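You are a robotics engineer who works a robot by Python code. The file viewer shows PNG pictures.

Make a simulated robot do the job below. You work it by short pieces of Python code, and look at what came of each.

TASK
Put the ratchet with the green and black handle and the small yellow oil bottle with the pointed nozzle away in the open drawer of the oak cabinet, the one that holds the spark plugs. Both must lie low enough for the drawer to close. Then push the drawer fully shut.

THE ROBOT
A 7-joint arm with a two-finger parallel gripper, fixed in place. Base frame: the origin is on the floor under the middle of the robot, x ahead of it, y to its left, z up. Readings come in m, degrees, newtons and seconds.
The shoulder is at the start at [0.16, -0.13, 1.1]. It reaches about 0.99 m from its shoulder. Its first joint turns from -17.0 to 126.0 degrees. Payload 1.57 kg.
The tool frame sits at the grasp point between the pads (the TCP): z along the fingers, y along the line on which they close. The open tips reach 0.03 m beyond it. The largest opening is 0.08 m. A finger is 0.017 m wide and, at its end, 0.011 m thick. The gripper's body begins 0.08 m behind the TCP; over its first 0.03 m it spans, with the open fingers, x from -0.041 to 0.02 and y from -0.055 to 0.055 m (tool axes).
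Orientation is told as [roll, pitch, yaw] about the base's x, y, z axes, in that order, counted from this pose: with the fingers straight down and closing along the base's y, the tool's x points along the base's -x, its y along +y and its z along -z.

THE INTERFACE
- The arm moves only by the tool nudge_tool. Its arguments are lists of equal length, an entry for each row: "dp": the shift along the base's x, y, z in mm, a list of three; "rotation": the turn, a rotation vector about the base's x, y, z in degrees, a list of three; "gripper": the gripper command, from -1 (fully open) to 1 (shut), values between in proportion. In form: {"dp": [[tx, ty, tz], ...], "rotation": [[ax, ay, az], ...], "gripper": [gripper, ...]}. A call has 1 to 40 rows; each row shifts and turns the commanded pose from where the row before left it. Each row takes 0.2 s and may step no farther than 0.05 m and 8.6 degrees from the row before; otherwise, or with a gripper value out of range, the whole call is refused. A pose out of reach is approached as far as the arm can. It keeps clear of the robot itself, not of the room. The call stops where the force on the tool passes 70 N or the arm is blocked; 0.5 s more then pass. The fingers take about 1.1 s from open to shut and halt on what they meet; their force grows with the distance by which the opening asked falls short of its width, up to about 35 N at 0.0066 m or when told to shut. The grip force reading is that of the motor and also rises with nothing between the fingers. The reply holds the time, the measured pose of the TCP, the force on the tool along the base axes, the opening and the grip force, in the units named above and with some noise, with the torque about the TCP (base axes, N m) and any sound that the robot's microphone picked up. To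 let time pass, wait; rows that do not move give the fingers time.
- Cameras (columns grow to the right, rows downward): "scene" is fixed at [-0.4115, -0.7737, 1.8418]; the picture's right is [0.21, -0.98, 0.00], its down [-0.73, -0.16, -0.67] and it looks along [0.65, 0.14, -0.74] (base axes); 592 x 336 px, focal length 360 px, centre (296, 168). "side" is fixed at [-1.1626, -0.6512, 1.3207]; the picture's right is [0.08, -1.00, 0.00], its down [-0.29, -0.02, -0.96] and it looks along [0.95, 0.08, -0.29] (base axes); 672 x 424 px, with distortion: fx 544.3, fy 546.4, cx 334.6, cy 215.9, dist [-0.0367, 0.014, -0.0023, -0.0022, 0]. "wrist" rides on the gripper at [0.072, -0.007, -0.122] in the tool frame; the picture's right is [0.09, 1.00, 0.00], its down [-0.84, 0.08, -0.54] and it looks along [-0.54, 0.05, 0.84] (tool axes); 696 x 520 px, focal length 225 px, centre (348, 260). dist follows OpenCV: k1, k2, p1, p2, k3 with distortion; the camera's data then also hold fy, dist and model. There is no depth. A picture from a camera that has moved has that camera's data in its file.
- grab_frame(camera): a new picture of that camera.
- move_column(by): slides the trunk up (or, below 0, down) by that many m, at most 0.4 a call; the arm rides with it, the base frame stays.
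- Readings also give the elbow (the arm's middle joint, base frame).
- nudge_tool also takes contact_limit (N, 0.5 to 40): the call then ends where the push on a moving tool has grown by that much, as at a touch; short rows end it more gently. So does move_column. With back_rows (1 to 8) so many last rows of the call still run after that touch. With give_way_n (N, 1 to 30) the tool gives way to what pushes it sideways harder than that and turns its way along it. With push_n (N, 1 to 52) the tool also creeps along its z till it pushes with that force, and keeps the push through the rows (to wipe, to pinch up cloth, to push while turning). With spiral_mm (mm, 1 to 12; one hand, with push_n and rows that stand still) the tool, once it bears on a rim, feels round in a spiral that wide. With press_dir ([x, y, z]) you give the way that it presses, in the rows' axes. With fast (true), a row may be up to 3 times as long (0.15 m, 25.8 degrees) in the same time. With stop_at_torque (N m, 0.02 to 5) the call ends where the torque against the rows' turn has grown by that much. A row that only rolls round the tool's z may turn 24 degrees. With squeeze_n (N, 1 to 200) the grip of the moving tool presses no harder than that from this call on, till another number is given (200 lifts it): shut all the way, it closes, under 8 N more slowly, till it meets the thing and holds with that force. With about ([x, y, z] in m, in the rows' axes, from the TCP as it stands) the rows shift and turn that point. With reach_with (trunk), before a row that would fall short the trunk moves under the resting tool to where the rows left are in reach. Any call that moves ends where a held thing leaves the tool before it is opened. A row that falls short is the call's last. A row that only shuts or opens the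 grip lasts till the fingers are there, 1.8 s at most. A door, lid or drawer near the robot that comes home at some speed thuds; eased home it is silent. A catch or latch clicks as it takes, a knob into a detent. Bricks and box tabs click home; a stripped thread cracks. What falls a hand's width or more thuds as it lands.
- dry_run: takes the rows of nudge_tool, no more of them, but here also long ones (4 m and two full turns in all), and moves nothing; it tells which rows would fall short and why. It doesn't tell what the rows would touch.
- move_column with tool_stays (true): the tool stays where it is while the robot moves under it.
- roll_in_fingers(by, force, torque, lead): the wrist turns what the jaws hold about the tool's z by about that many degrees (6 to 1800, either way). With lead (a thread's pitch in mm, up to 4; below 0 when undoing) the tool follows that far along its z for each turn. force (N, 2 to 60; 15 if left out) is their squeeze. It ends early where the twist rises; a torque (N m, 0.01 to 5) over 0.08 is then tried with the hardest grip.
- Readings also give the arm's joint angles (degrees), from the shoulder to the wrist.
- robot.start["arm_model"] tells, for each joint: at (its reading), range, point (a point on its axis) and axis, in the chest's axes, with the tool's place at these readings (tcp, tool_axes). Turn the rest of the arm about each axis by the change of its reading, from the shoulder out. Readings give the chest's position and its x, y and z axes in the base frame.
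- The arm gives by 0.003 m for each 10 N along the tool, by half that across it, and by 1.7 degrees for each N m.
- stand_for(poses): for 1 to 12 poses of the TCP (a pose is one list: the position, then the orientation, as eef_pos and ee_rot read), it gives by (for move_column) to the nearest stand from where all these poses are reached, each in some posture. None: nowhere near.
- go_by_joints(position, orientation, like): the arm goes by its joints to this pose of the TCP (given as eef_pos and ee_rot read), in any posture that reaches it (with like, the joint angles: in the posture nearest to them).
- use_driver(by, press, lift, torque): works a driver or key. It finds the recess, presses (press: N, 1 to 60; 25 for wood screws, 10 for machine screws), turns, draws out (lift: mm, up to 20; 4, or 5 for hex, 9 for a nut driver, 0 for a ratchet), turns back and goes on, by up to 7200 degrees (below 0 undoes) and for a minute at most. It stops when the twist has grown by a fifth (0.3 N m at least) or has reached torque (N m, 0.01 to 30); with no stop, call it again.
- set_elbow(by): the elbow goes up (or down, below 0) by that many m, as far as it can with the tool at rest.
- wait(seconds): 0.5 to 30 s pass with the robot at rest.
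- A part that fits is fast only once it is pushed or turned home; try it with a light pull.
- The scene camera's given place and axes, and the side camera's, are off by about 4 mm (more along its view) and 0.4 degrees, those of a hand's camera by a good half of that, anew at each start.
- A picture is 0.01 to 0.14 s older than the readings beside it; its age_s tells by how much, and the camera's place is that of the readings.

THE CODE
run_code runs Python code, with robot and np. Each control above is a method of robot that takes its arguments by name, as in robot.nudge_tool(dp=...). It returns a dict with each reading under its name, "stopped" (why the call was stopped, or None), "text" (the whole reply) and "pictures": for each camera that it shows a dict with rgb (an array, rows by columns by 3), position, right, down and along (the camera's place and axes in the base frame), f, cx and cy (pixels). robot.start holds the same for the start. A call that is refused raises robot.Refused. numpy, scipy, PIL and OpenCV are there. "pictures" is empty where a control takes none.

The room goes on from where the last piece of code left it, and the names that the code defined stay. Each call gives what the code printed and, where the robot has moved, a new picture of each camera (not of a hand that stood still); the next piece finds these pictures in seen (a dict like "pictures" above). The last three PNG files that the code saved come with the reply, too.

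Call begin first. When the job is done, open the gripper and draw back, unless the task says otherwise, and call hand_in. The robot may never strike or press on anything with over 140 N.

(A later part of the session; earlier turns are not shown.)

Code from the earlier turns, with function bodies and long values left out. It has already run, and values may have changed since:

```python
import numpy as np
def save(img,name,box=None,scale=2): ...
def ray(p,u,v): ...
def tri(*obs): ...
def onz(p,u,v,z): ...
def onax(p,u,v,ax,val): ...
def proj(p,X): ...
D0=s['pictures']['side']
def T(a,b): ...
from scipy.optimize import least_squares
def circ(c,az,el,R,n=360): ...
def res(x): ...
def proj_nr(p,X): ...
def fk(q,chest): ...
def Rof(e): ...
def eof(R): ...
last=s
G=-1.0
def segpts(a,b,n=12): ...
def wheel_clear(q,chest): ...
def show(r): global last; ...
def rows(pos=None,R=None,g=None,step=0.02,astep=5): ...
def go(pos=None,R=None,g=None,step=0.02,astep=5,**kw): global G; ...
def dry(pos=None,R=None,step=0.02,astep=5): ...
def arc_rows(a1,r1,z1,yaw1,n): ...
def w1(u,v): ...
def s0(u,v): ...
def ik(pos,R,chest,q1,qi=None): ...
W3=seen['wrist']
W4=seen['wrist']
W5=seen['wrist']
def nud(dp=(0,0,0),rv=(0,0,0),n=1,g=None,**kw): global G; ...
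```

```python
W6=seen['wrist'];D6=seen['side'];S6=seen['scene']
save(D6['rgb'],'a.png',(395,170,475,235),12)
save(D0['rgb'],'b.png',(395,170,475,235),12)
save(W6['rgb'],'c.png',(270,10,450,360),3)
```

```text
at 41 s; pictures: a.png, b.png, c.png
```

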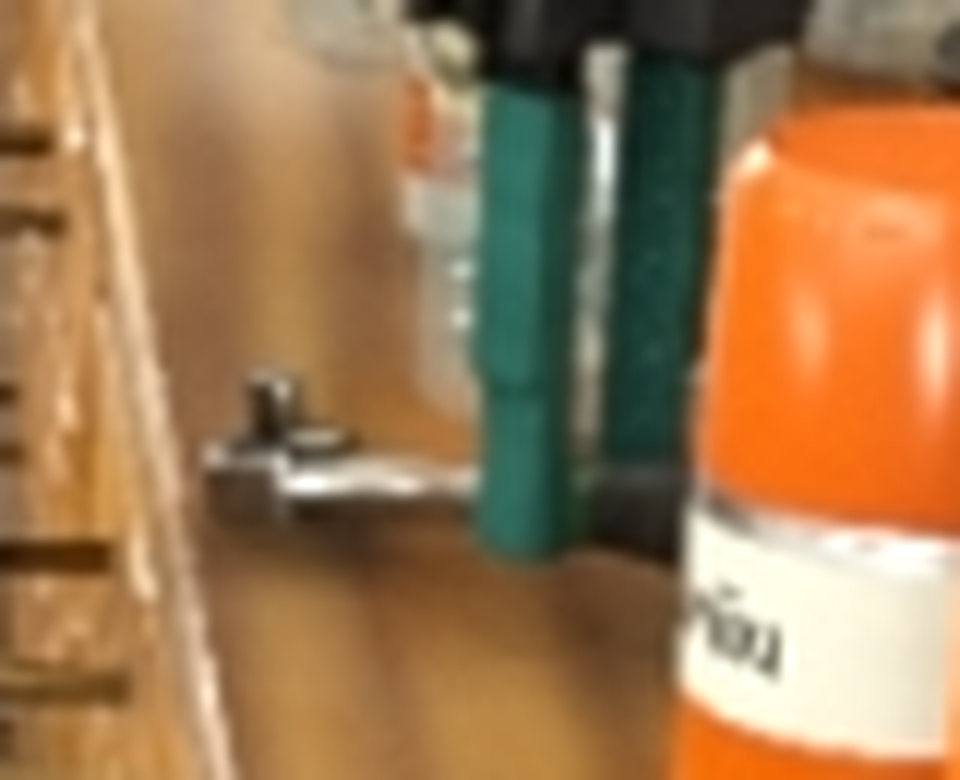

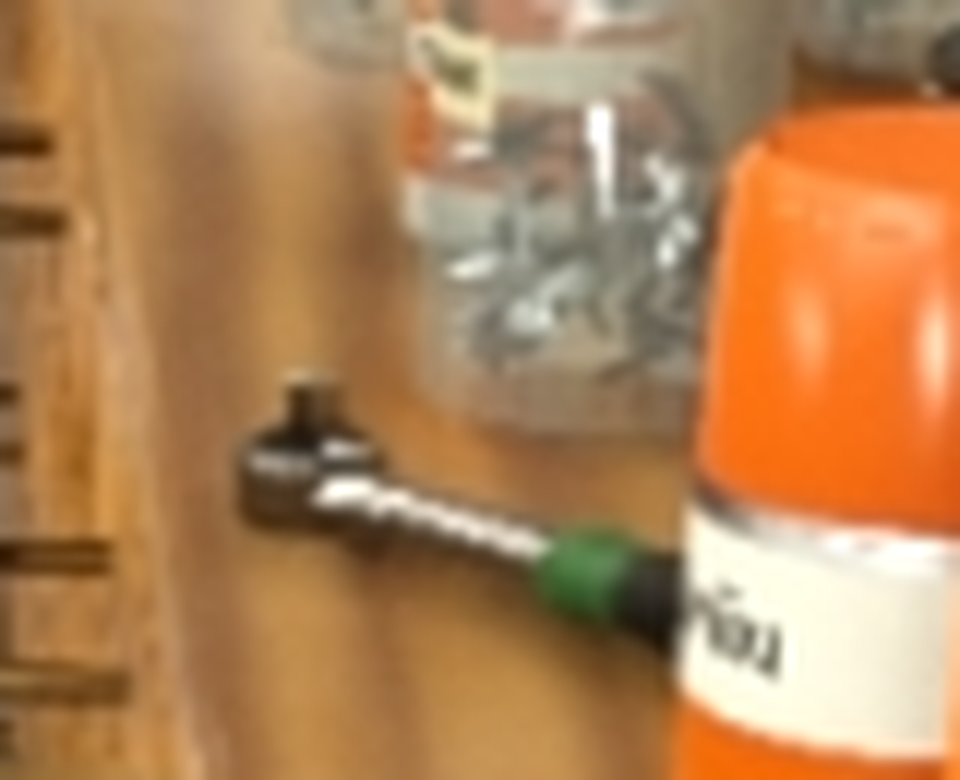

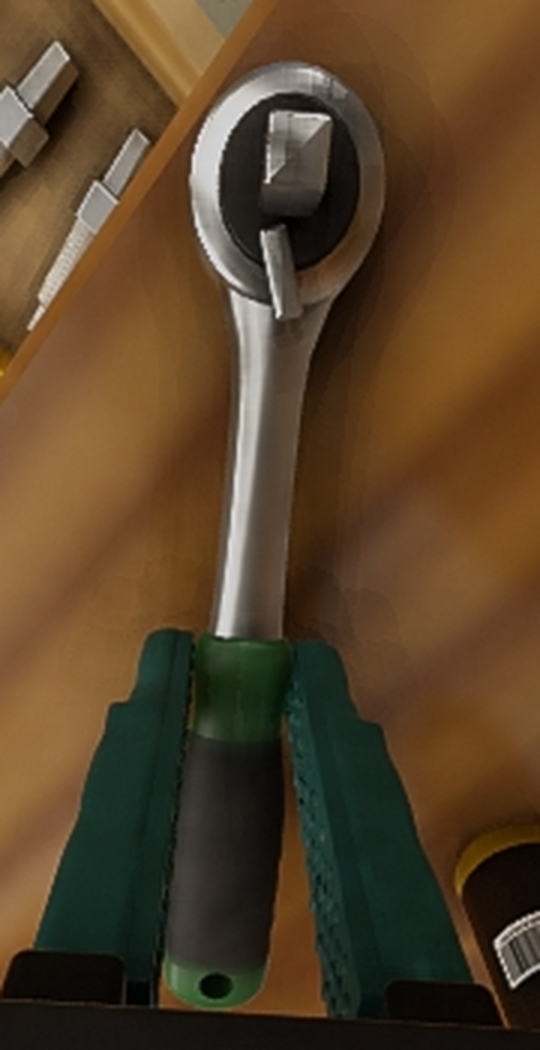

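```python
go([0.122,-0.828,0.944],Rof([0,0,-141.8]),step=0.004)
go([0.120,-0.829,0.9325],Rof([0,0,-141.8]),step=0.0015,contact_limit=5)
nud(g=-0.15,n=4);
```

```text
t 42.6 pos [0.1221, -0.8293, 0.9452] rot [-0.1, 0.3, -141.9] F [0.3, 0.2, -2.3] T [0.03, -0.05, 0.01] w 0.0219 gf 28.4 stopped None
   q [92.9, 52.6, -0.8, 36.9, 0.8, 90.7, 48.7] elbow [0.1441, -0.4766, 1.1288] chest z 0.9166 wheel (0.038, array([ 0.129, -0.676,  1.171]))
    ["joints allow a turn about the tool's z of: [130.0, -230.0]"]
t 44.7 pos [0.1202, -0.8298, 0.9344] rot [0.1, 0.0, -142.2] F [1.0, -0.1, 0.0] T [0.02, -0.06, -0.08] w 0.0219 gf 27.7 stopped None
   q [93.0, 51.6, -0.9, 40.7, 0.8, 87.3, 48.6] elbow [0.142, -0.4697, 1.1352] chest z 0.9166 wheel (0.041, array([ 0.128, -0.674,  1.167]))
    ["joints allow a turn about the tool's z of: [130.0, -230.0]"]
t 46.1 pos [0.1195, -0.8293, 0.9313] rot [0.1, 0.0, -142.2] F [0.0, 0.5, 0.2] T [-0.01, 0.05, -0.01] w 0.046 gf 0.1 stopped None
   q [93.0, 51.5, -0.9, 41.0, 0.8, 87.2, 48.6] elbow [0.1404, -0.4699, 1.1329] chest z 0.9166 wheel (0.041, array([ 0.128, -0.674,  1.167]))
    ['mean force: [0.24, -0.01, 0.09]', "joints allow a turn about the tool's z of: [130.0, -230.0]"]
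at 46 s; pictures: scene, wrist, side
```

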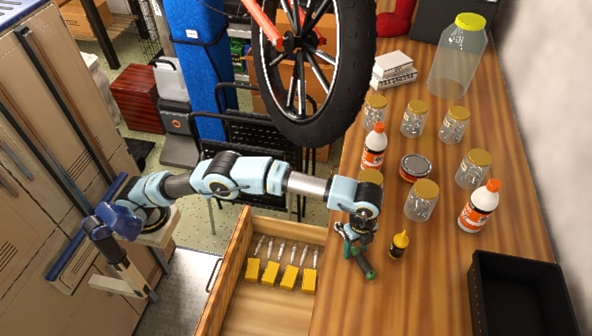

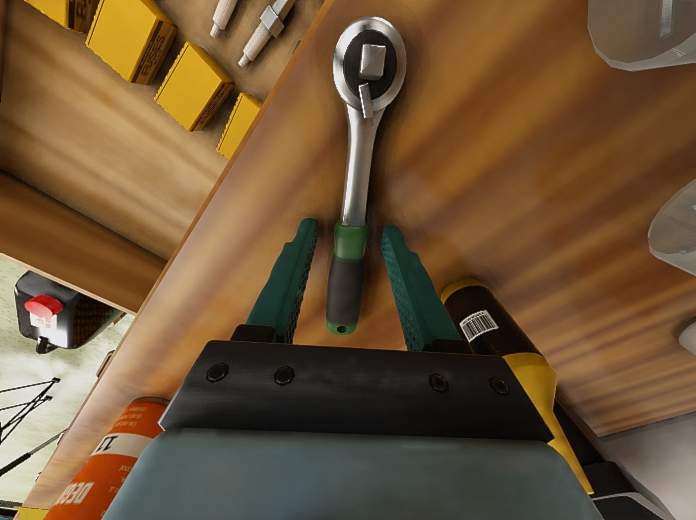

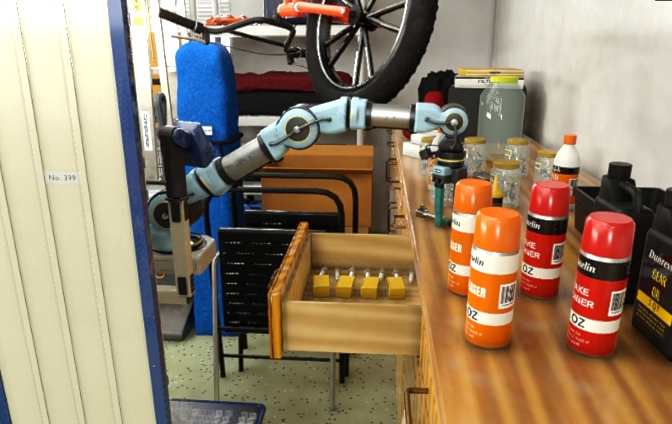

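```python
W7=seen['wrist']
h=onz(W7,370,62,0.912);c=onz(W7,353,226,0.912);b=onz(W7,342,325,0.912);print(h,c,b)
u=(h-b)[:2];u/=np.linalg.norm(u);yaw=np.degrees(np.arctan2(u[1],u[0]))-180;print(yaw)
tgt=c[:2]+u*0.023;print(tgt)
go([0.1195,-0.8293,0.935],Rof([0,0,yaw]))
go([tgt[0],tgt[1],0.935],Rof([0,0,yaw]),step=0.005,contact_limit=4)
go([tgt[0],tgt[1],0.9318],Rof([0,0,yaw]),step=0.001,contact_limit=3)
nud(n=2)
```

```text
[ 0.1962 -0.7724  0.912 ] [ 0.1293 -0.8252  0.912 ] [ 0.0509 -0.8862  0.912 ]
-141.93169862288374
[ 0.14740735 -0.81101819]
t 46.6 pos [0.1202, -0.8294, 0.9353] rot [0.2, -0.2, -141.6] F [-0.7, 0.4, -1.2] T [0.02, -0.02, -0.02] w 0.046 gf 0.1 stopped None
   q [93.0, 51.9, -0.9, 39.8, 0.7, 88.1, 48.1] elbow [0.1442, -0.4686, 1.1348] chest z 0.9166 wheel (0.041, array([ 0.128, -0.675,  1.168]))
    ["joints allow a turn about the tool's z of: [130.0, -230.0]"]
t 48.4 pos [0.1468, -0.8109, 0.9343] rot [-0.4, 0.0, -142.2] F [-0.3, -0.2, -0.2] T [0.0, 0.01, 0.01] w 0.046 gf 0.1 stopped None
   q [90.5, 47.2, -1.2, 48.9, 0.7, 84.2, 50.9] elbow [0.1557, -0.4533, 1.1617] chest z 0.9166 wheel (0.017, array([ 0.15 , -0.681,  1.177]))
    ["joints allow a turn about the tool's z of: [130.0, -240.0]"]
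t 49.4 pos [0.1494, -0.8113, 0.932] rot [0.0, -0.1, -141.7] F [-0.9, 0.3, 0.5] T [0.02, 0.01, 0.02] w 0.046 gf 0.0 stopped None
   q [90.4, 47.0, -1.0, 49.8, 0.7, 83.2, 50.5] elbow [0.1572, -0.4522, 1.1623] chest z 0.9166 wheel (0.017, array([ 0.152, -0.658,  1.178]))
    ["joints allow a turn about the tool's z of: [130.0, -240.0]"]
t 49.9 pos [0.1494, -0.8114, 0.9321] rot [0.0, -0.1, -141.7] F [-0.4, 0.5, -0.1] T [0.01, -0.01, 0.01] w 0.046 gf 0.1 stopped None
   q [90.4, 47.0, -1.1, 49.8, 0.7, 83.2, 50.5] elbow [0.1572, -0.4522, 1.1623] chest z 0.9166 wheel (0.017, array([ 0.152, -0.658,  1.178]))
    ['mean force: [-0.12, 0.06, -0.12]', "joints allow a turn about the tool's z of: [130.0, -240.0]"]
at 50 s; pictures: scene, wrist, side
```

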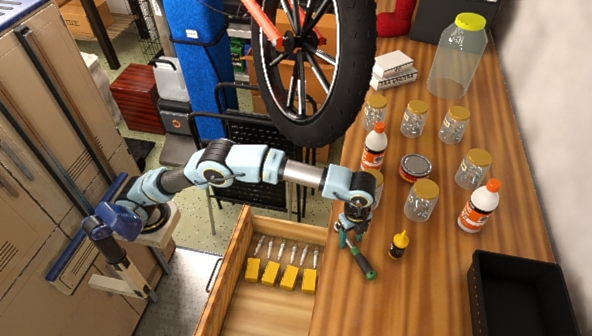

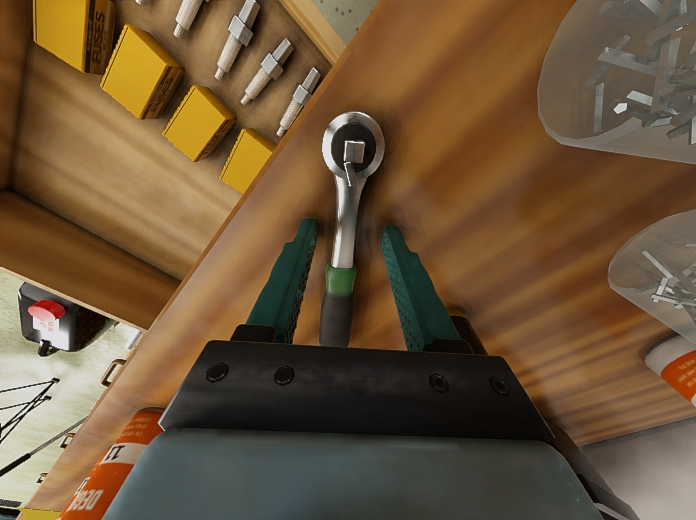

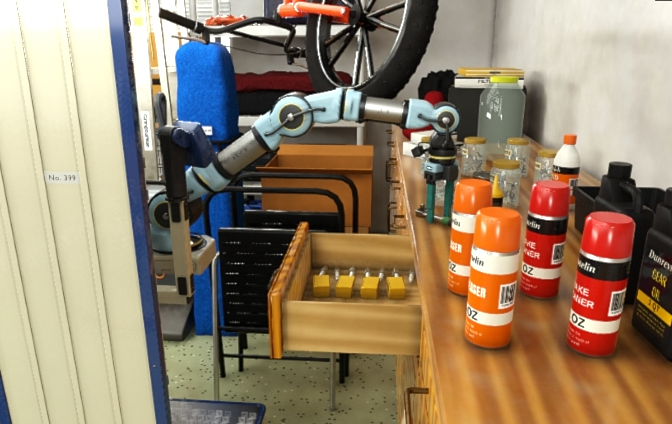

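```python
nud((-1.3,1.6,0),n=1)
nud(g=1,n=4,squeeze_n=200)
nud((-4,0,8),n=4)
nud((-12,0,10),n=4)
show(robot.wait(seconds=1.0));
```

```text
t 50.5 pos [0.1481, -0.8098, 0.9344] rot [0.1, -0.1, -141.7] F [0.8, 1.2, -0.2] T [-0.01, 0.02, 0.02] w 0.046 gf 0.2 stopped None
   q [90.6, 46.5, -1.1, 50.4, 0.8, 82.9, 50.3] elbow [0.1547, -0.4474, 1.1654] chest z 0.9166 wheel (0.018, array([ 0.149, -0.678,  1.178]))
    ["joints allow a turn about the tool's z of: [130.0, -240.0]"]
t 52.1 pos [0.1483, -0.8092, 0.9325] rot [-0.1, -0.1, -141.7] F [0.1, 0.7, 0.4] T [-0.01, 0.04, 0.01] w 0.0152 gf 35.1 stopped None
   q [90.6, 46.7, -1.1, 50.3, 0.7, 83.0, 50.3] elbow [0.1524, -0.4471, 1.1616] chest z 0.9166 wheel (0.019, array([ 0.149, -0.679,  1.176]))
    ['mean force: [-0.72, 0.4, 0.15]', "joints allow a turn about the tool's z of: [130.0, -240.0]"]
t 53.4 pos [0.1445, -0.8104, 0.9409] rot [0.0, -0.1, -141.7] F [0.8, 0.2, -2.5] T [-0.02, 0.03, -0.02] w 0.0152 gf 35.0 stopped None
   q [90.9, 46.6, -1.2, 49.0, 0.8, 84.2, 49.9] elbow [0.1518, -0.4482, 1.1622] chest z 0.9166 wheel (0.018, array([ 0.146, -0.678,  1.182]))
    ["joints allow a turn about the tool's z of: [130.0, -240.0]"]
t 54.5 pos [0.1308, -0.8096, 0.9507] rot [0.0, -0.1, -141.7] F [-0.1, 0.4, -2.8] T [-0.02, 0.01, 0.0] w 0.0152 gf 35.1 stopped None
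   q [91.9, 46.6, -1.3, 47.4, 0.9, 85.8, 48.9] elbow [0.1484, -0.4494, 1.1633] chest z 0.9166 wheel (0.023, array([ 0.136, -0.677,  1.189]))
    ["joints allow a turn about the tool's z of: [130.0, -240.0]"]
t 55.5 pos [0.1313, -0.8097, 0.9505] rot [0.0, -0.1, -141.7] F [0.1, 0.0, -2.7] T [-0.02, 0.04, 0.02] w 0.0152 gf 35.3 stopped None
   q [91.9, 46.7, -1.3, 47.4, 0.9, 85.8, 48.9] elbow [0.1499, -0.4482, 1.1639] chest z 0.9166 wheel (0.023, array([ 0.136, -0.677,  1.188]))
    ['mean force: [-0.09, 0.06, -2.33]']
at 56 s; pictures: scene, wrist, side
```

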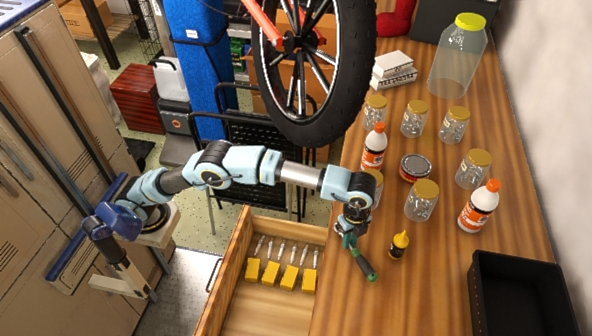

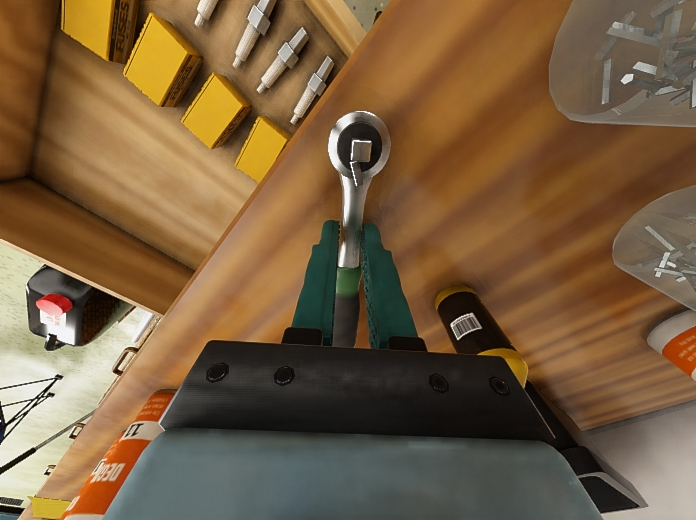

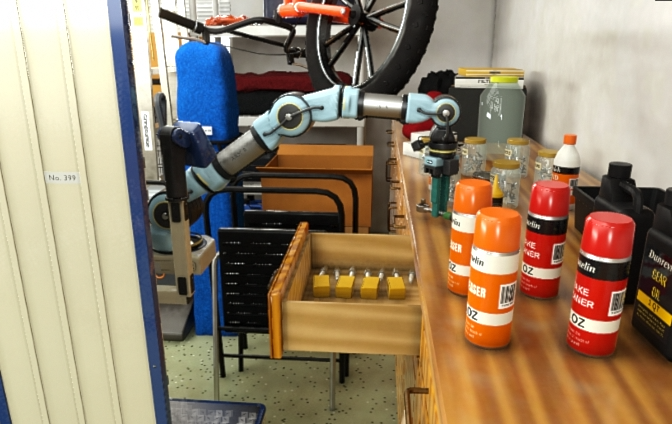

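```python
go([0.05,-0.775,0.962],Rof([0,0,-141.7]),step=0.008)
dry([-0.003,-0.58,0.96],Rof([0,0,-90]))
go([-0.003,-0.58,0.96],Rof([0,0,-90]),step=0.01,astep=3);
```

```text
t 58.3 pos [0.0489, -0.7739, 0.9637] rot [0.1, 0.4, -141.8] F [0.1, 1.1, -2.0] T [-0.03, 0.04, 0.0] w 0.0152 gf 35.7 stopped None
   q [98.9, 41.1, -2.1, 55.7, 1.8, 83.3, 40.9] elbow [0.1133, -0.4208, 1.195] chest z 0.9166 wheel (0.08, array([ 0.066, -0.667,  1.204]))
    ["joints allow a turn about the tool's z of: [140.0, -230.0]"]
every row is in reach
t 62.9 pos [-0.0021, -0.5805, 0.9588] rot [0.2, -0.2, -90.0] F [0.9, -0.1, -2.4] T [-0.02, -0.01, -0.03] w 0.0152 gf 34.7 stopped None
   q [112.8, 14.2, 3.4, 100.0, -0.7, 65.6, -19.3] elbow [0.1098, -0.2584, 1.2925] chest z 0.9161 wheel (0.176, array([-0.005, -0.58 ,  1.187]))
    ["joints allow a turn about the tool's z of: [200.0, -150.0]"]
at 63 s; pictures: scene, wrist, side
```

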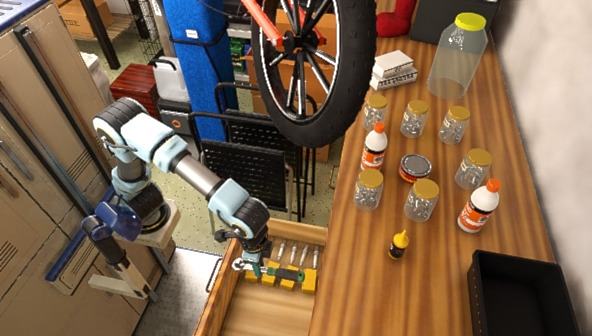

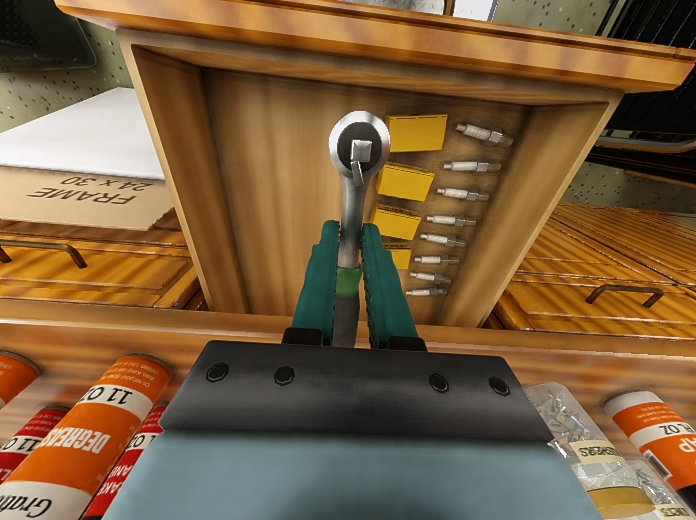

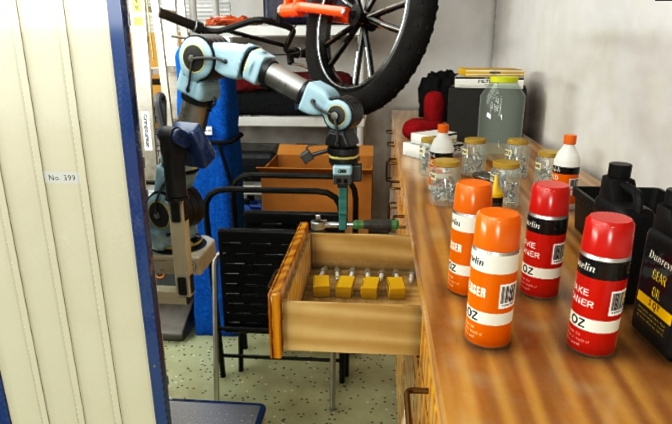

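```python
dry([0.0,-0.58,0.77],Rof([0,0,-90]))
go([0.0,-0.58,0.90],Rof([0,0,-90]),step=0.008)
go([0.0,-0.58,0.80],Rof([0,0,-90]),step=0.005,contact_limit=4);
```

```text
every row is in reach
t 65.0 pos [-0.0009, -0.5779, 0.9004] rot [0.1, -0.2, -90.0] F [1.0, 0.4, -2.5] T [-0.01, 0.0, 0.0] w 0.0152 gf 35.2 stopped None
   q [112.1, 17.2, 2.8, 105.9, -0.7, 56.9, -19.1] elbow [0.1008, -0.2736, 1.287] chest z 0.9161 wheel (0.188, array([ 0.009, -0.544,  1.152]))
    ["joints allow a turn about the tool's z of: [250.0, -150.0]"]
t 69.6 pos [-0.0012, -0.5839, 0.7993] rot [0.1, 0.3, -90.0] F [-0.2, -0.1, -2.4] T [0.01, 0.02, -0.01] w 0.0152 gf 34.7 stopped None
   q [110.7, 25.6, 1.6, 111.5, -1.1, 43.2, -18.5] elbow [0.0885, -0.3265, 1.2605] chest z 0.9161 wheel (0.203, array([ 0.032, -0.485,  1.141]))
    ["joints allow a turn about the tool's z of: [250.0, -160.0]"]
at 70 s; pictures: scene, wrist, side
```

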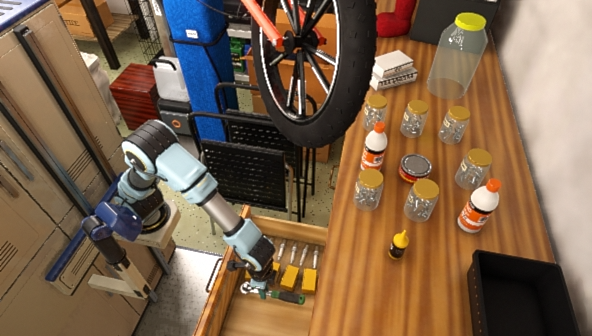

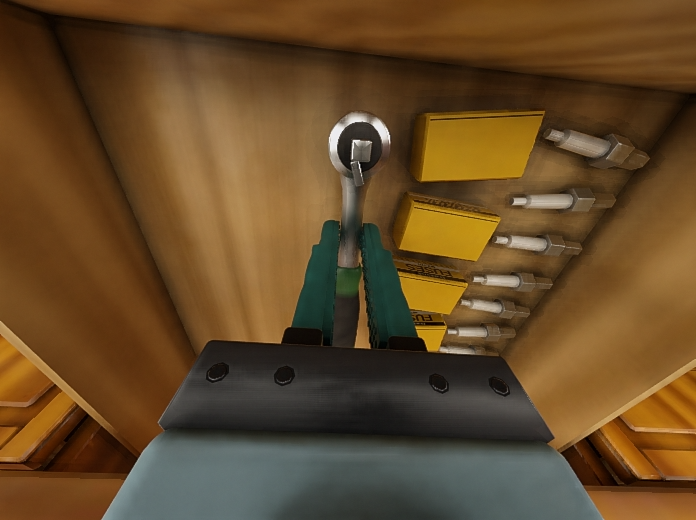

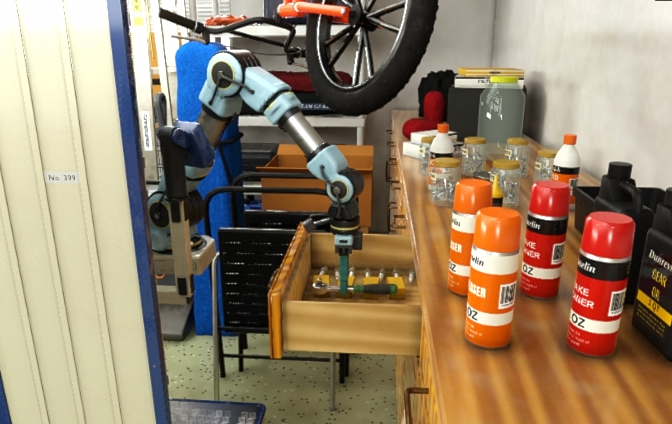

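```python
go([0.003,-0.586,0.755],Rof([0,0,-90]),step=0.0015,contact_limit=3.5)
show(robot.wait(seconds=0.6));
```

```text
t 75.3 pos [0.0021, -0.5852, 0.7645] rot [0.1, 0.0, -89.9] F [-0.3, 0.7, -1.6] T [0.04, 0.0, 0.01] w 0.0151 gf 34.8 stopped stopped in row 26: the force on the tool changed by as much as was asked; the commanded pose now lies on the row's line, as far along as the tool got
   q [110.5, 29.2, 1.5, 112.7, -0.9, 38.1, -18.5] elbow [0.08, -0.3473, 1.2477] chest z 0.9161 wheel (0.206, array([ 0.038, -0.469,  1.148]))
    ["joints allow a turn about the tool's z of: [250.0, -160.0]", "stopped in row 26: the force on the tool changed by as much as was asked; the commanded pose now lies on the row's line, as far along as the tool got"]
t 75.9 pos [0.0021, -0.5853, 0.7645] rot [0.1, 0.0, -89.9] F [-0.9, 0.9, -1.0] T [0.13, -0.01, -0.01] w 0.0151 gf 35.1 stopped None
   q [110.5, 29.2, 1.5, 112.7, -0.9, 38.1, -18.5] elbow [0.08, -0.3473, 1.2477] chest z 0.9161 wheel (0.206, array([ 0.038, -0.469,  1.148]))
    ['mean force: [-0.17, 0.85, -1.01]']
at 76 s; pictures: scene, wrist, side
```

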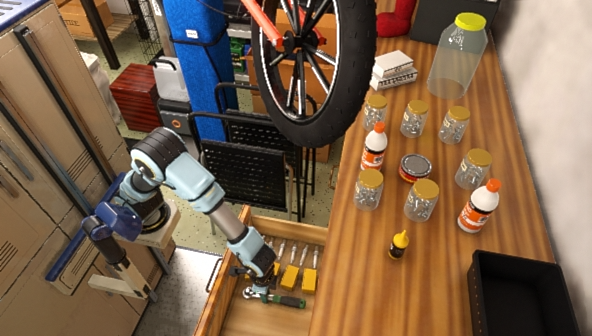

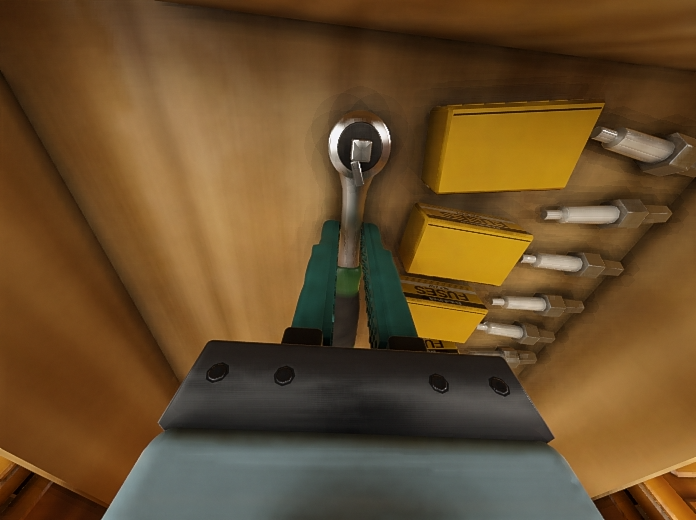

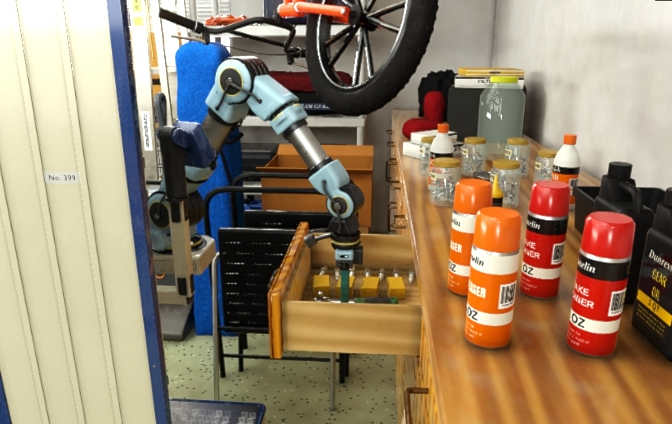

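```python
nud(g=0.15,n=4)
go([0.002,-0.585,0.81],Rof([0,0,-90]),step=0.006)
go([0.002,-0.585,0.93],Rof([0,0,-90]),step=0.015);
```

```text
t 77.0 pos [0.0021, -0.5851, 0.7641] rot [0.1, 0.0, -89.9] F [0.0, 0.2, 0.2] T [0.01, 0.03, 0.01] w 0.034 gf 0.1 stopped None
   q [110.4, 29.2, 1.5, 112.7, -0.9, 38.1, -18.5] elbow [0.0764, -0.3461, 1.2451] chest z 0.9161 wheel (0.206, array([ 0.034, -0.482,  1.131]))
    ['mean force: [-0.03, -0.02, -0.24]', "joints allow a turn about the tool's z of: [250.0, -160.0]"]
t 79.0 pos [0.0016, -0.5844, 0.8093] rot [0.1, 0.0, -89.9] F [-1.0, -0.2, -0.1] T [-0.01, 0.01, -0.02] w 0.034 gf 0.0 stopped None
   q [110.3, 24.8, 1.3, 111.1, -0.6, 44.1, -18.8] elbow [0.0914, -0.3189, 1.2654] chest z 0.9161 wheel (0.201, array([ 0.029, -0.497,  1.132]))
    ["joints allow a turn about the tool's z of: [250.0, -160.0]"]
t 81.4 pos [0.0026, -0.5837, 0.9299] rot [-0.4, -0.1, -90.0] F [-0.5, 0.3, -0.5] T [0.01, -0.05, -0.01] w 0.034 gf 0.0 stopped None
   q [109.3, 15.7, 0.3, 102.8, -0.4, 61.2, -18.8] elbow [0.1119, -0.2677, 1.2939] chest z 0.9161 wheel (0.175, array([ 0.008, -0.565,  1.168]))
    ["joints allow a turn about the tool's z of: [200.0, -150.0]"]
at 81 s; pictures: scene, wrist, side
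```

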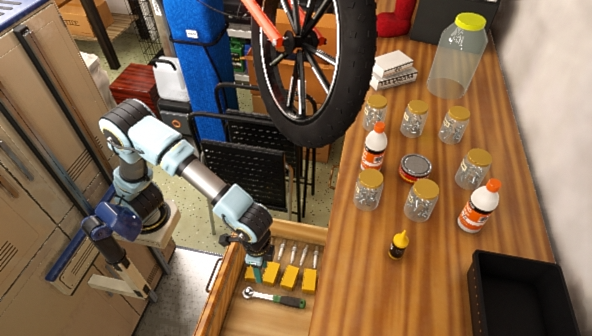

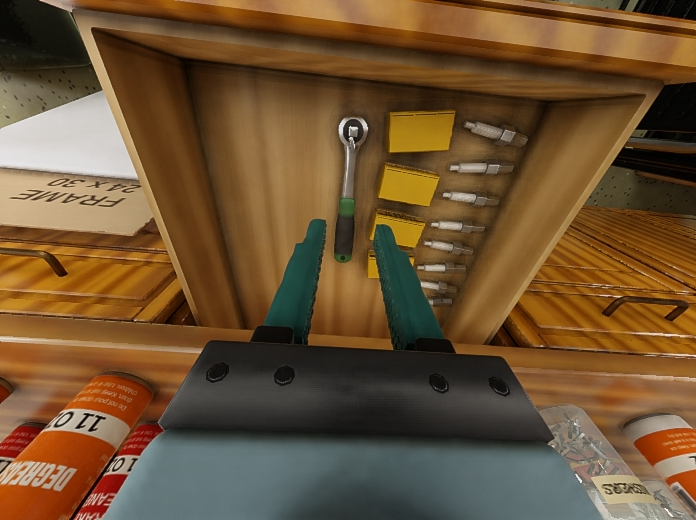

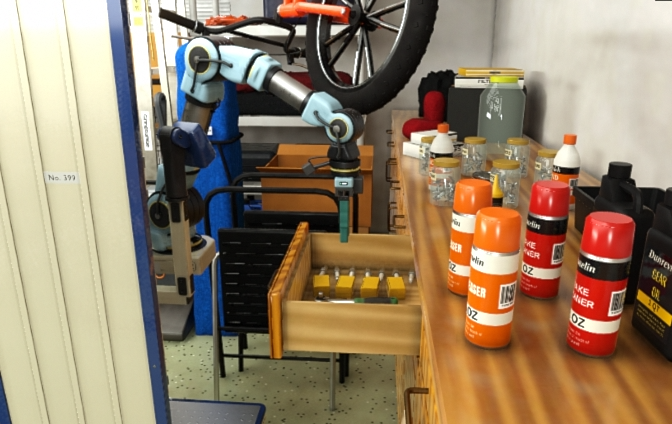

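```python
def w3(u,v): return (W3,420+u/3.2,v/3.2)
def w4(u,v): return (W4,330+u/3,v/3)
sil=[w3(345,897),w3(420,965),w3(505,1040),w3(470,808),w3(590,882),w3(700,953),w4(372,880),w4(410,945),w4(450,1010),w4(478,816),w4(540,885),w4(600,955)]
def rs(x):
    out=[]
    for ob in sil:
        o,d=ray(*ob);n=np.array([d[1],-d[0]]);n/=np.linalg.norm(n)
        out.append(abs((x[:2]-o[:2])@n)-x[2])
    return np.array(out)*1000
f=least_squares(rs,[0.147,-0.944,0.019]);print(f.x.round(4),f.fun.round(1))
for ob in [w3(505,1040),w3(700,953),w3(755,1000),w3(765,1085),w4(450,1010),w4(600,955),w4(638,1010)]:
    o,d=ray(*ob);t=((f.x[:2]-o[:2])@d[:2])/(d[:2]@d[:2]);print((o+t*d).round(3))
def Rtilt(th,yaw=-90): return Rof([0,-th,yaw])
print(Rtilt(60).round(2))
for cz in (0.76,0.82):
  for pos,th in [([0.03,-0.66,0.96],10),([0.08,-0.76,0.965],40),([0.147,-0.86,0.955],60),([0.147,-0.931,0.947],60),([0.147,-0.925,0.975],60),([0.06,-0.76,0.98],35),([-0.08,-0.6,0.93],0),([-0.09,-0.57,0.86],-30),([-0.09,-0.57,0.765],-30)]:
    ch=[0.1618,0,cz];wp=np.array(pos)-0.225*Rtilt(th)[:,2];q1=min(120,-np.degrees(np.arctan2(wp[1]+0.13,wp[0]-0.161)))
    q,e=ik(np.array(pos),Rtilt(th),ch,q1);print(cz,pos,th,q,e,wheel_clear(q,ch)[0])
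```

```text
[ 0.1465 -0.9505  0.02  ] [ 0.5  0.2 -0.4 -0.1  0.3  0.1  0.   0.  -0.4 -0.1  0.1 -0.3]
[ 0.127 -0.953  0.965]
[ 0.166 -0.945  0.969]
[ 0.164 -0.946  0.982]
[ 0.153 -0.949  0.995]
[ 0.127 -0.947  0.962]
[ 0.166 -0.95   0.965]
[ 0.164 -0.951  0.981]
[[-0.    1.    0.  ]
 [ 0.5   0.   -0.87]
 [-0.87  0.   -0.5 ]]
0.76 [0.03, -0.66, 0.96] 10 [104.9  16.4  -0.   72.5   2.6  81.4 -15.1] 0.0 0.131
0.76 [0.08, -0.76, 0.965] 40 [ 99.5  13.6  -0.   83.5   8.8  43.6 -13.7] 0.0 0.107
0.76 [0.147, -0.86, 0.955] 60 [91.5 20.9 -0.  84.2  5.1 14.9 -5.7] 0.0 0.087
0.76 [0.147, -0.931, 0.947] 60 [91.3 32.1 -0.  67.5  3.3 20.4 -3.8] 0.0 0.086
0.76 [0.147, -0.925, 0.975] 60 [91.3 30.9 -0.  65.   2.9 24.1 -3.3] 0.0 0.071
0.76 [0.06, -0.76, 0.98] 35 [101.4  16.6  -0.   75.    8.   54.2 -14.1] 0.0 0.108
0.76 [-0.08, -0.6, 0.93] 0 [117.1  19.2  -0.   72.6   0.   88.1 -27.2] 0.0 0.238
0.76 [-0.09, -0.57, 0.86] -30 [114.4  32.3  -0.   68.  -12.5 107.1 -25.2] 0.0 0.242
0.76 [-0.09, -0.57, 0.765] -30 [ 1.144e+02  3.510e+01 -1.000e-01  7.850e+01 -1.200e+01  9.400e+01
 -2.240e+01] 0.0 0.258
0.82 [0.03, -0.66, 0.96] 10 [104.9  16.   -0.   82.6   2.7  71.7 -15.6] 0.0 0.131
0.82 [0.08, -0.76, 0.965] 40 [ 99.5  14.4  -0.   92.   10.8  34.4 -16.2] 0.0 0.107
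0.82 [0.147, -0.86, 0.955] 60 [ 91.5  22.9  -0.   91.   12.1   6.3 -12.8] 0.0 0.08
0.82 [0.147, -0.931, 0.947] 60 [91.3 33.5 -0.  74.9  5.7 11.7 -6.3] 0.0 0.073
0.82 [0.147, -0.925, 0.975] 60 [91.3 31.7 -0.  73.4  4.5 15.  -5.1] 0.0 0.061
0.82 [0.06, -0.76, 0.98] 35 [101.4  16.6  -0.   84.5   9.3  44.7 -16. ] 0.0 0.108
0.82 [-0.08, -0.6, 0.93] 0 [117.1  19.3  -0.   82.1   0.   78.5 -27.2] 0.0 0.234
0.82 [-0.09, -0.57, 0.86] -30 [114.4  33.7  -0.   75.2 -12.1  98.6 -23.4] 0.0 0.231
0.82 [-0.09, -0.57, 0.765] -30 [ 1.144e+02  3.840e+01 -1.000e-01  8.280e+01 -1.200e+01  8.660e+01
 -2.080e+01] 0.0 0.245
at 81 s; pictures: none, as the robot has not moved
```

```python
go([0.02,-0.64,0.96],Rtilt(5),g=-1,step=0.015)
show(robot.move_column(by=-0.145,tool_stays=True))
dry([0.08,-0.76,0.975],Rtilt(42))
go([0.08,-0.76,0.975],Rtilt(42),step=0.012,astep=3);
```

```text
t 82.7 pos [0.0198, -0.6412, 0.9618] rot [0.2, -4.8, -90.0] F [0.1, -0.2, 1.0] T [0.01, -0.02, 0.01] w 0.0794 gf 0.0 stopped None
   q [106.9, 18.8, 1.1, 93.1, 1.2, 63.5, -16.4] elbow [0.1131, -0.2893, 1.283] chest z 0.9161 wheel (0.14, array([ 0.022, -0.604,  1.196]))
    ["joints allow a turn about the tool's z of: [200.0, -160.0]"]
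t 85.4 pos [0.0181, -0.6418, 0.9632] rot [0.1, -5.0, -90.0] F [0.1, 0.0, -0.8] T [0.01, 0.0, 0.0] w 0.0794 gf 0.0 stopped None
   q [108.1, 17.0, 2.8, 72.4, 0.6, 85.9, -15.4] elbow [0.113, -0.2765, 1.1446] chest z 0.7694 wheel (0.14, array([ 0.019, -0.623,  1.186]))
every row is in reach
t 88.6 pos [0.0813, -0.7586, 0.974] rot [0.4, -41.8, -90.2] F [-0.8, -0.2, -0.1] T [0.02, 0.01, 0.0] w 0.0794 gf 0.0 stopped None
   q [103.7, 12.8, 5.3, 85.5, 7.8, 40.7, -13.0] elbow [0.1326, -0.2532, 1.1515] chest z 0.7695 wheel (0.106, array([ 0.081, -0.611,  1.141]))
    ["joints allow a turn about the tool's z of: [200.0, -160.0]"]
at 89 s; pictures: scene, wrist, side
```

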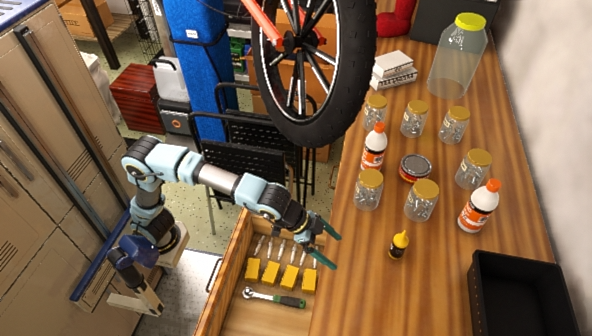

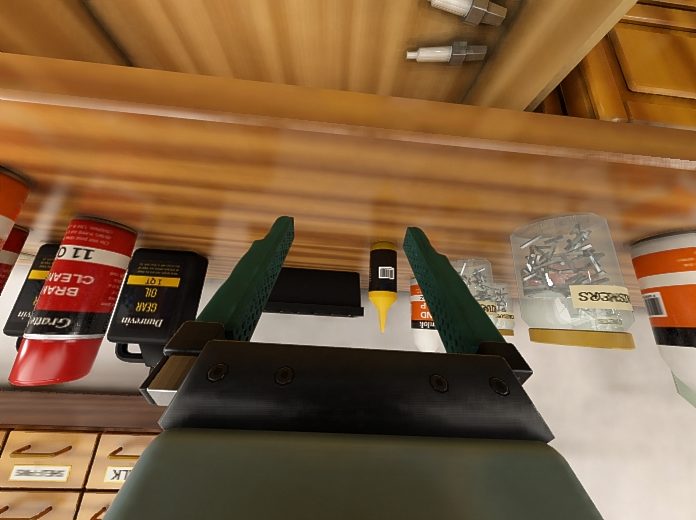

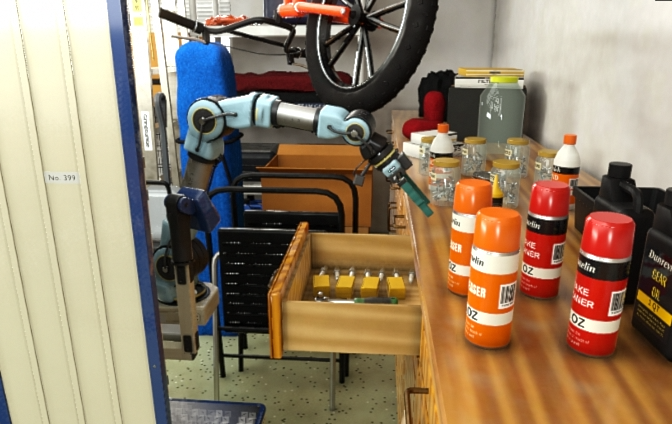

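```python
W8=seen['wrist']
print('tip',tri((W8,382,333),(W4,563,413)))
dry([0.1465,-0.865,0.962],Rtilt(60))
go([0.1465,-0.865,0.962],Rtilt(60),step=0.008,astep=2,contact_limit=6);
```

```text
tip (array([ 0.1455, -0.9442,  1.0277]), [0.0008, 0.0008])
every row is in reach
t 93.9 pos [0.1462, -0.8667, 0.9607] rot [-0.1, -60.1, -89.9] F [-0.9, -0.2, -0.8] T [0.0, -0.02, 0.02] w 0.0794 gf 0.1 stopped None
   q [92.6, 21.8, 1.6, 83.7, 2.7, 14.4, -3.7] elbow [0.1555, -0.3158, 1.1292] chest z 0.7695 wheel (0.083, array([ 0.148, -0.608,  1.089]))
    ["joints allow a turn about the tool's z of: [220.0, -210.0]"]
at 94 s; pictures: scene, wrist, side
```

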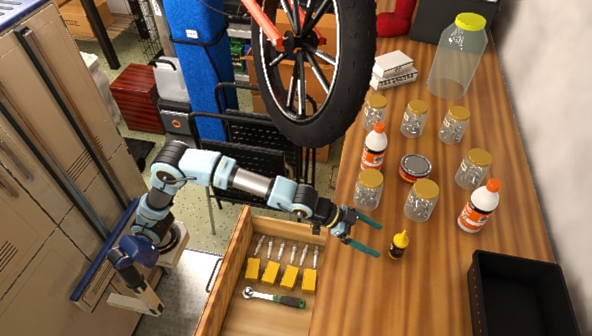

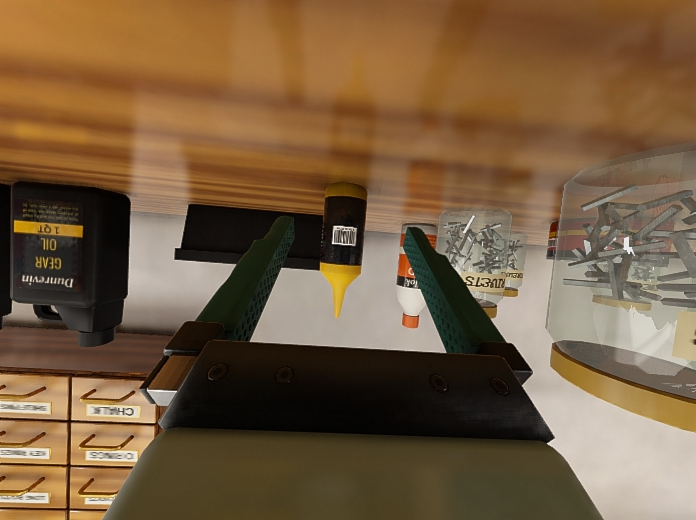

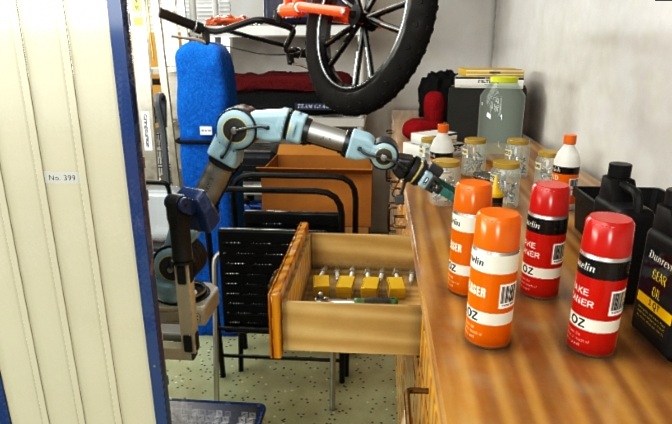

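```python
W9=seen['wrist']
print('tip',tri((W9,337,319),(W4,563,413)),tri((W9,337,319),(W4,563,413),(W8,382,333),s0(803,492)))
print('axis',onax(W9,343,235,1,-0.9455),'base front',onz(W9,347,181,0.9))
go([0.146,-0.932,0.950],Rtilt(60),step=0.005,contact_limit=2.5);
```

```text
tip (array([ 0.1454, -0.9423,  1.0279]), [0.0009, 0.0009]) (array([ 0.1456, -0.9452,  1.0283]), [0.0012, 0.0015, 0.0004, 0.0013])
axis [ 0.144  -0.9455  0.9456] base front [ 0.1434 -0.9234  0.9   ]
t 97.1 pos [0.1476, -0.9295, 0.948] rot [-0.1, -60.1, -89.9] F [0.0, 0.0, -0.2] T [-0.03, -0.02, -0.03] w 0.0794 gf 0.1 stopped None
   q [91.6, 32.2, 0.6, 68.6, 2.4, 19.0, -3.2] elbow [0.1527, -0.3802, 1.0915] chest z 0.7694 wheel (0.083, array([ 0.149, -0.629,  1.082]))
    ["joints allow a turn about the tool's z of: [210.0, -210.0]"]
at 97 s; pictures: scene, wrist, side
```

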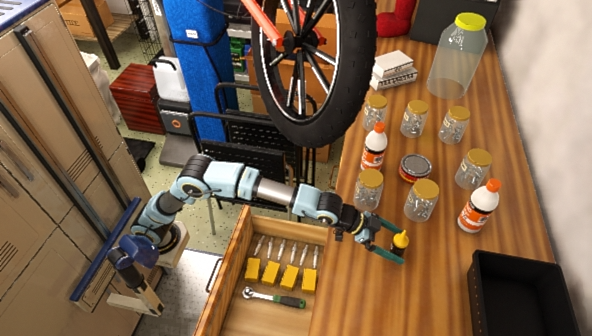

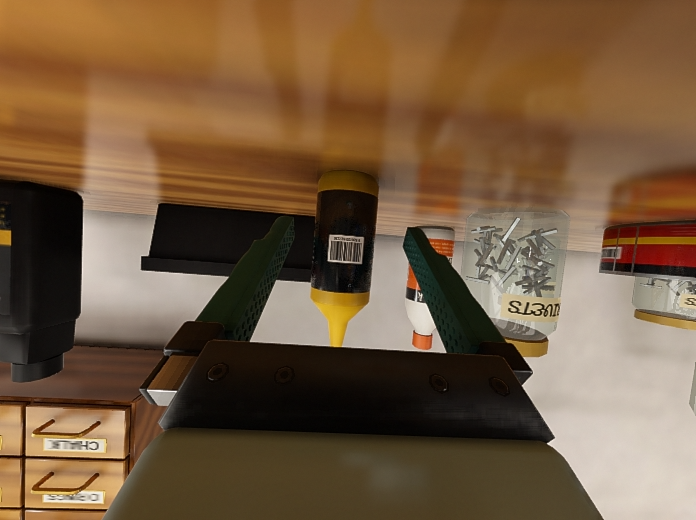

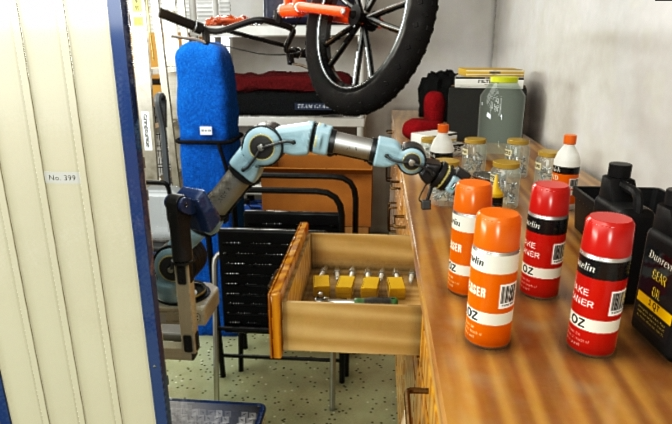

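```python
W10=seen['wrist']
save(W10['rgb'],'a.png',(270,160,430,350),6)
save(W9['rgb'],'b.png',(270,160,430,350),6)
save(seen['scene']['rgb'],'c.png',(340,200,430,280),10)
```

```text
at 97 s; pictures: a.png, b.png, c.png
```

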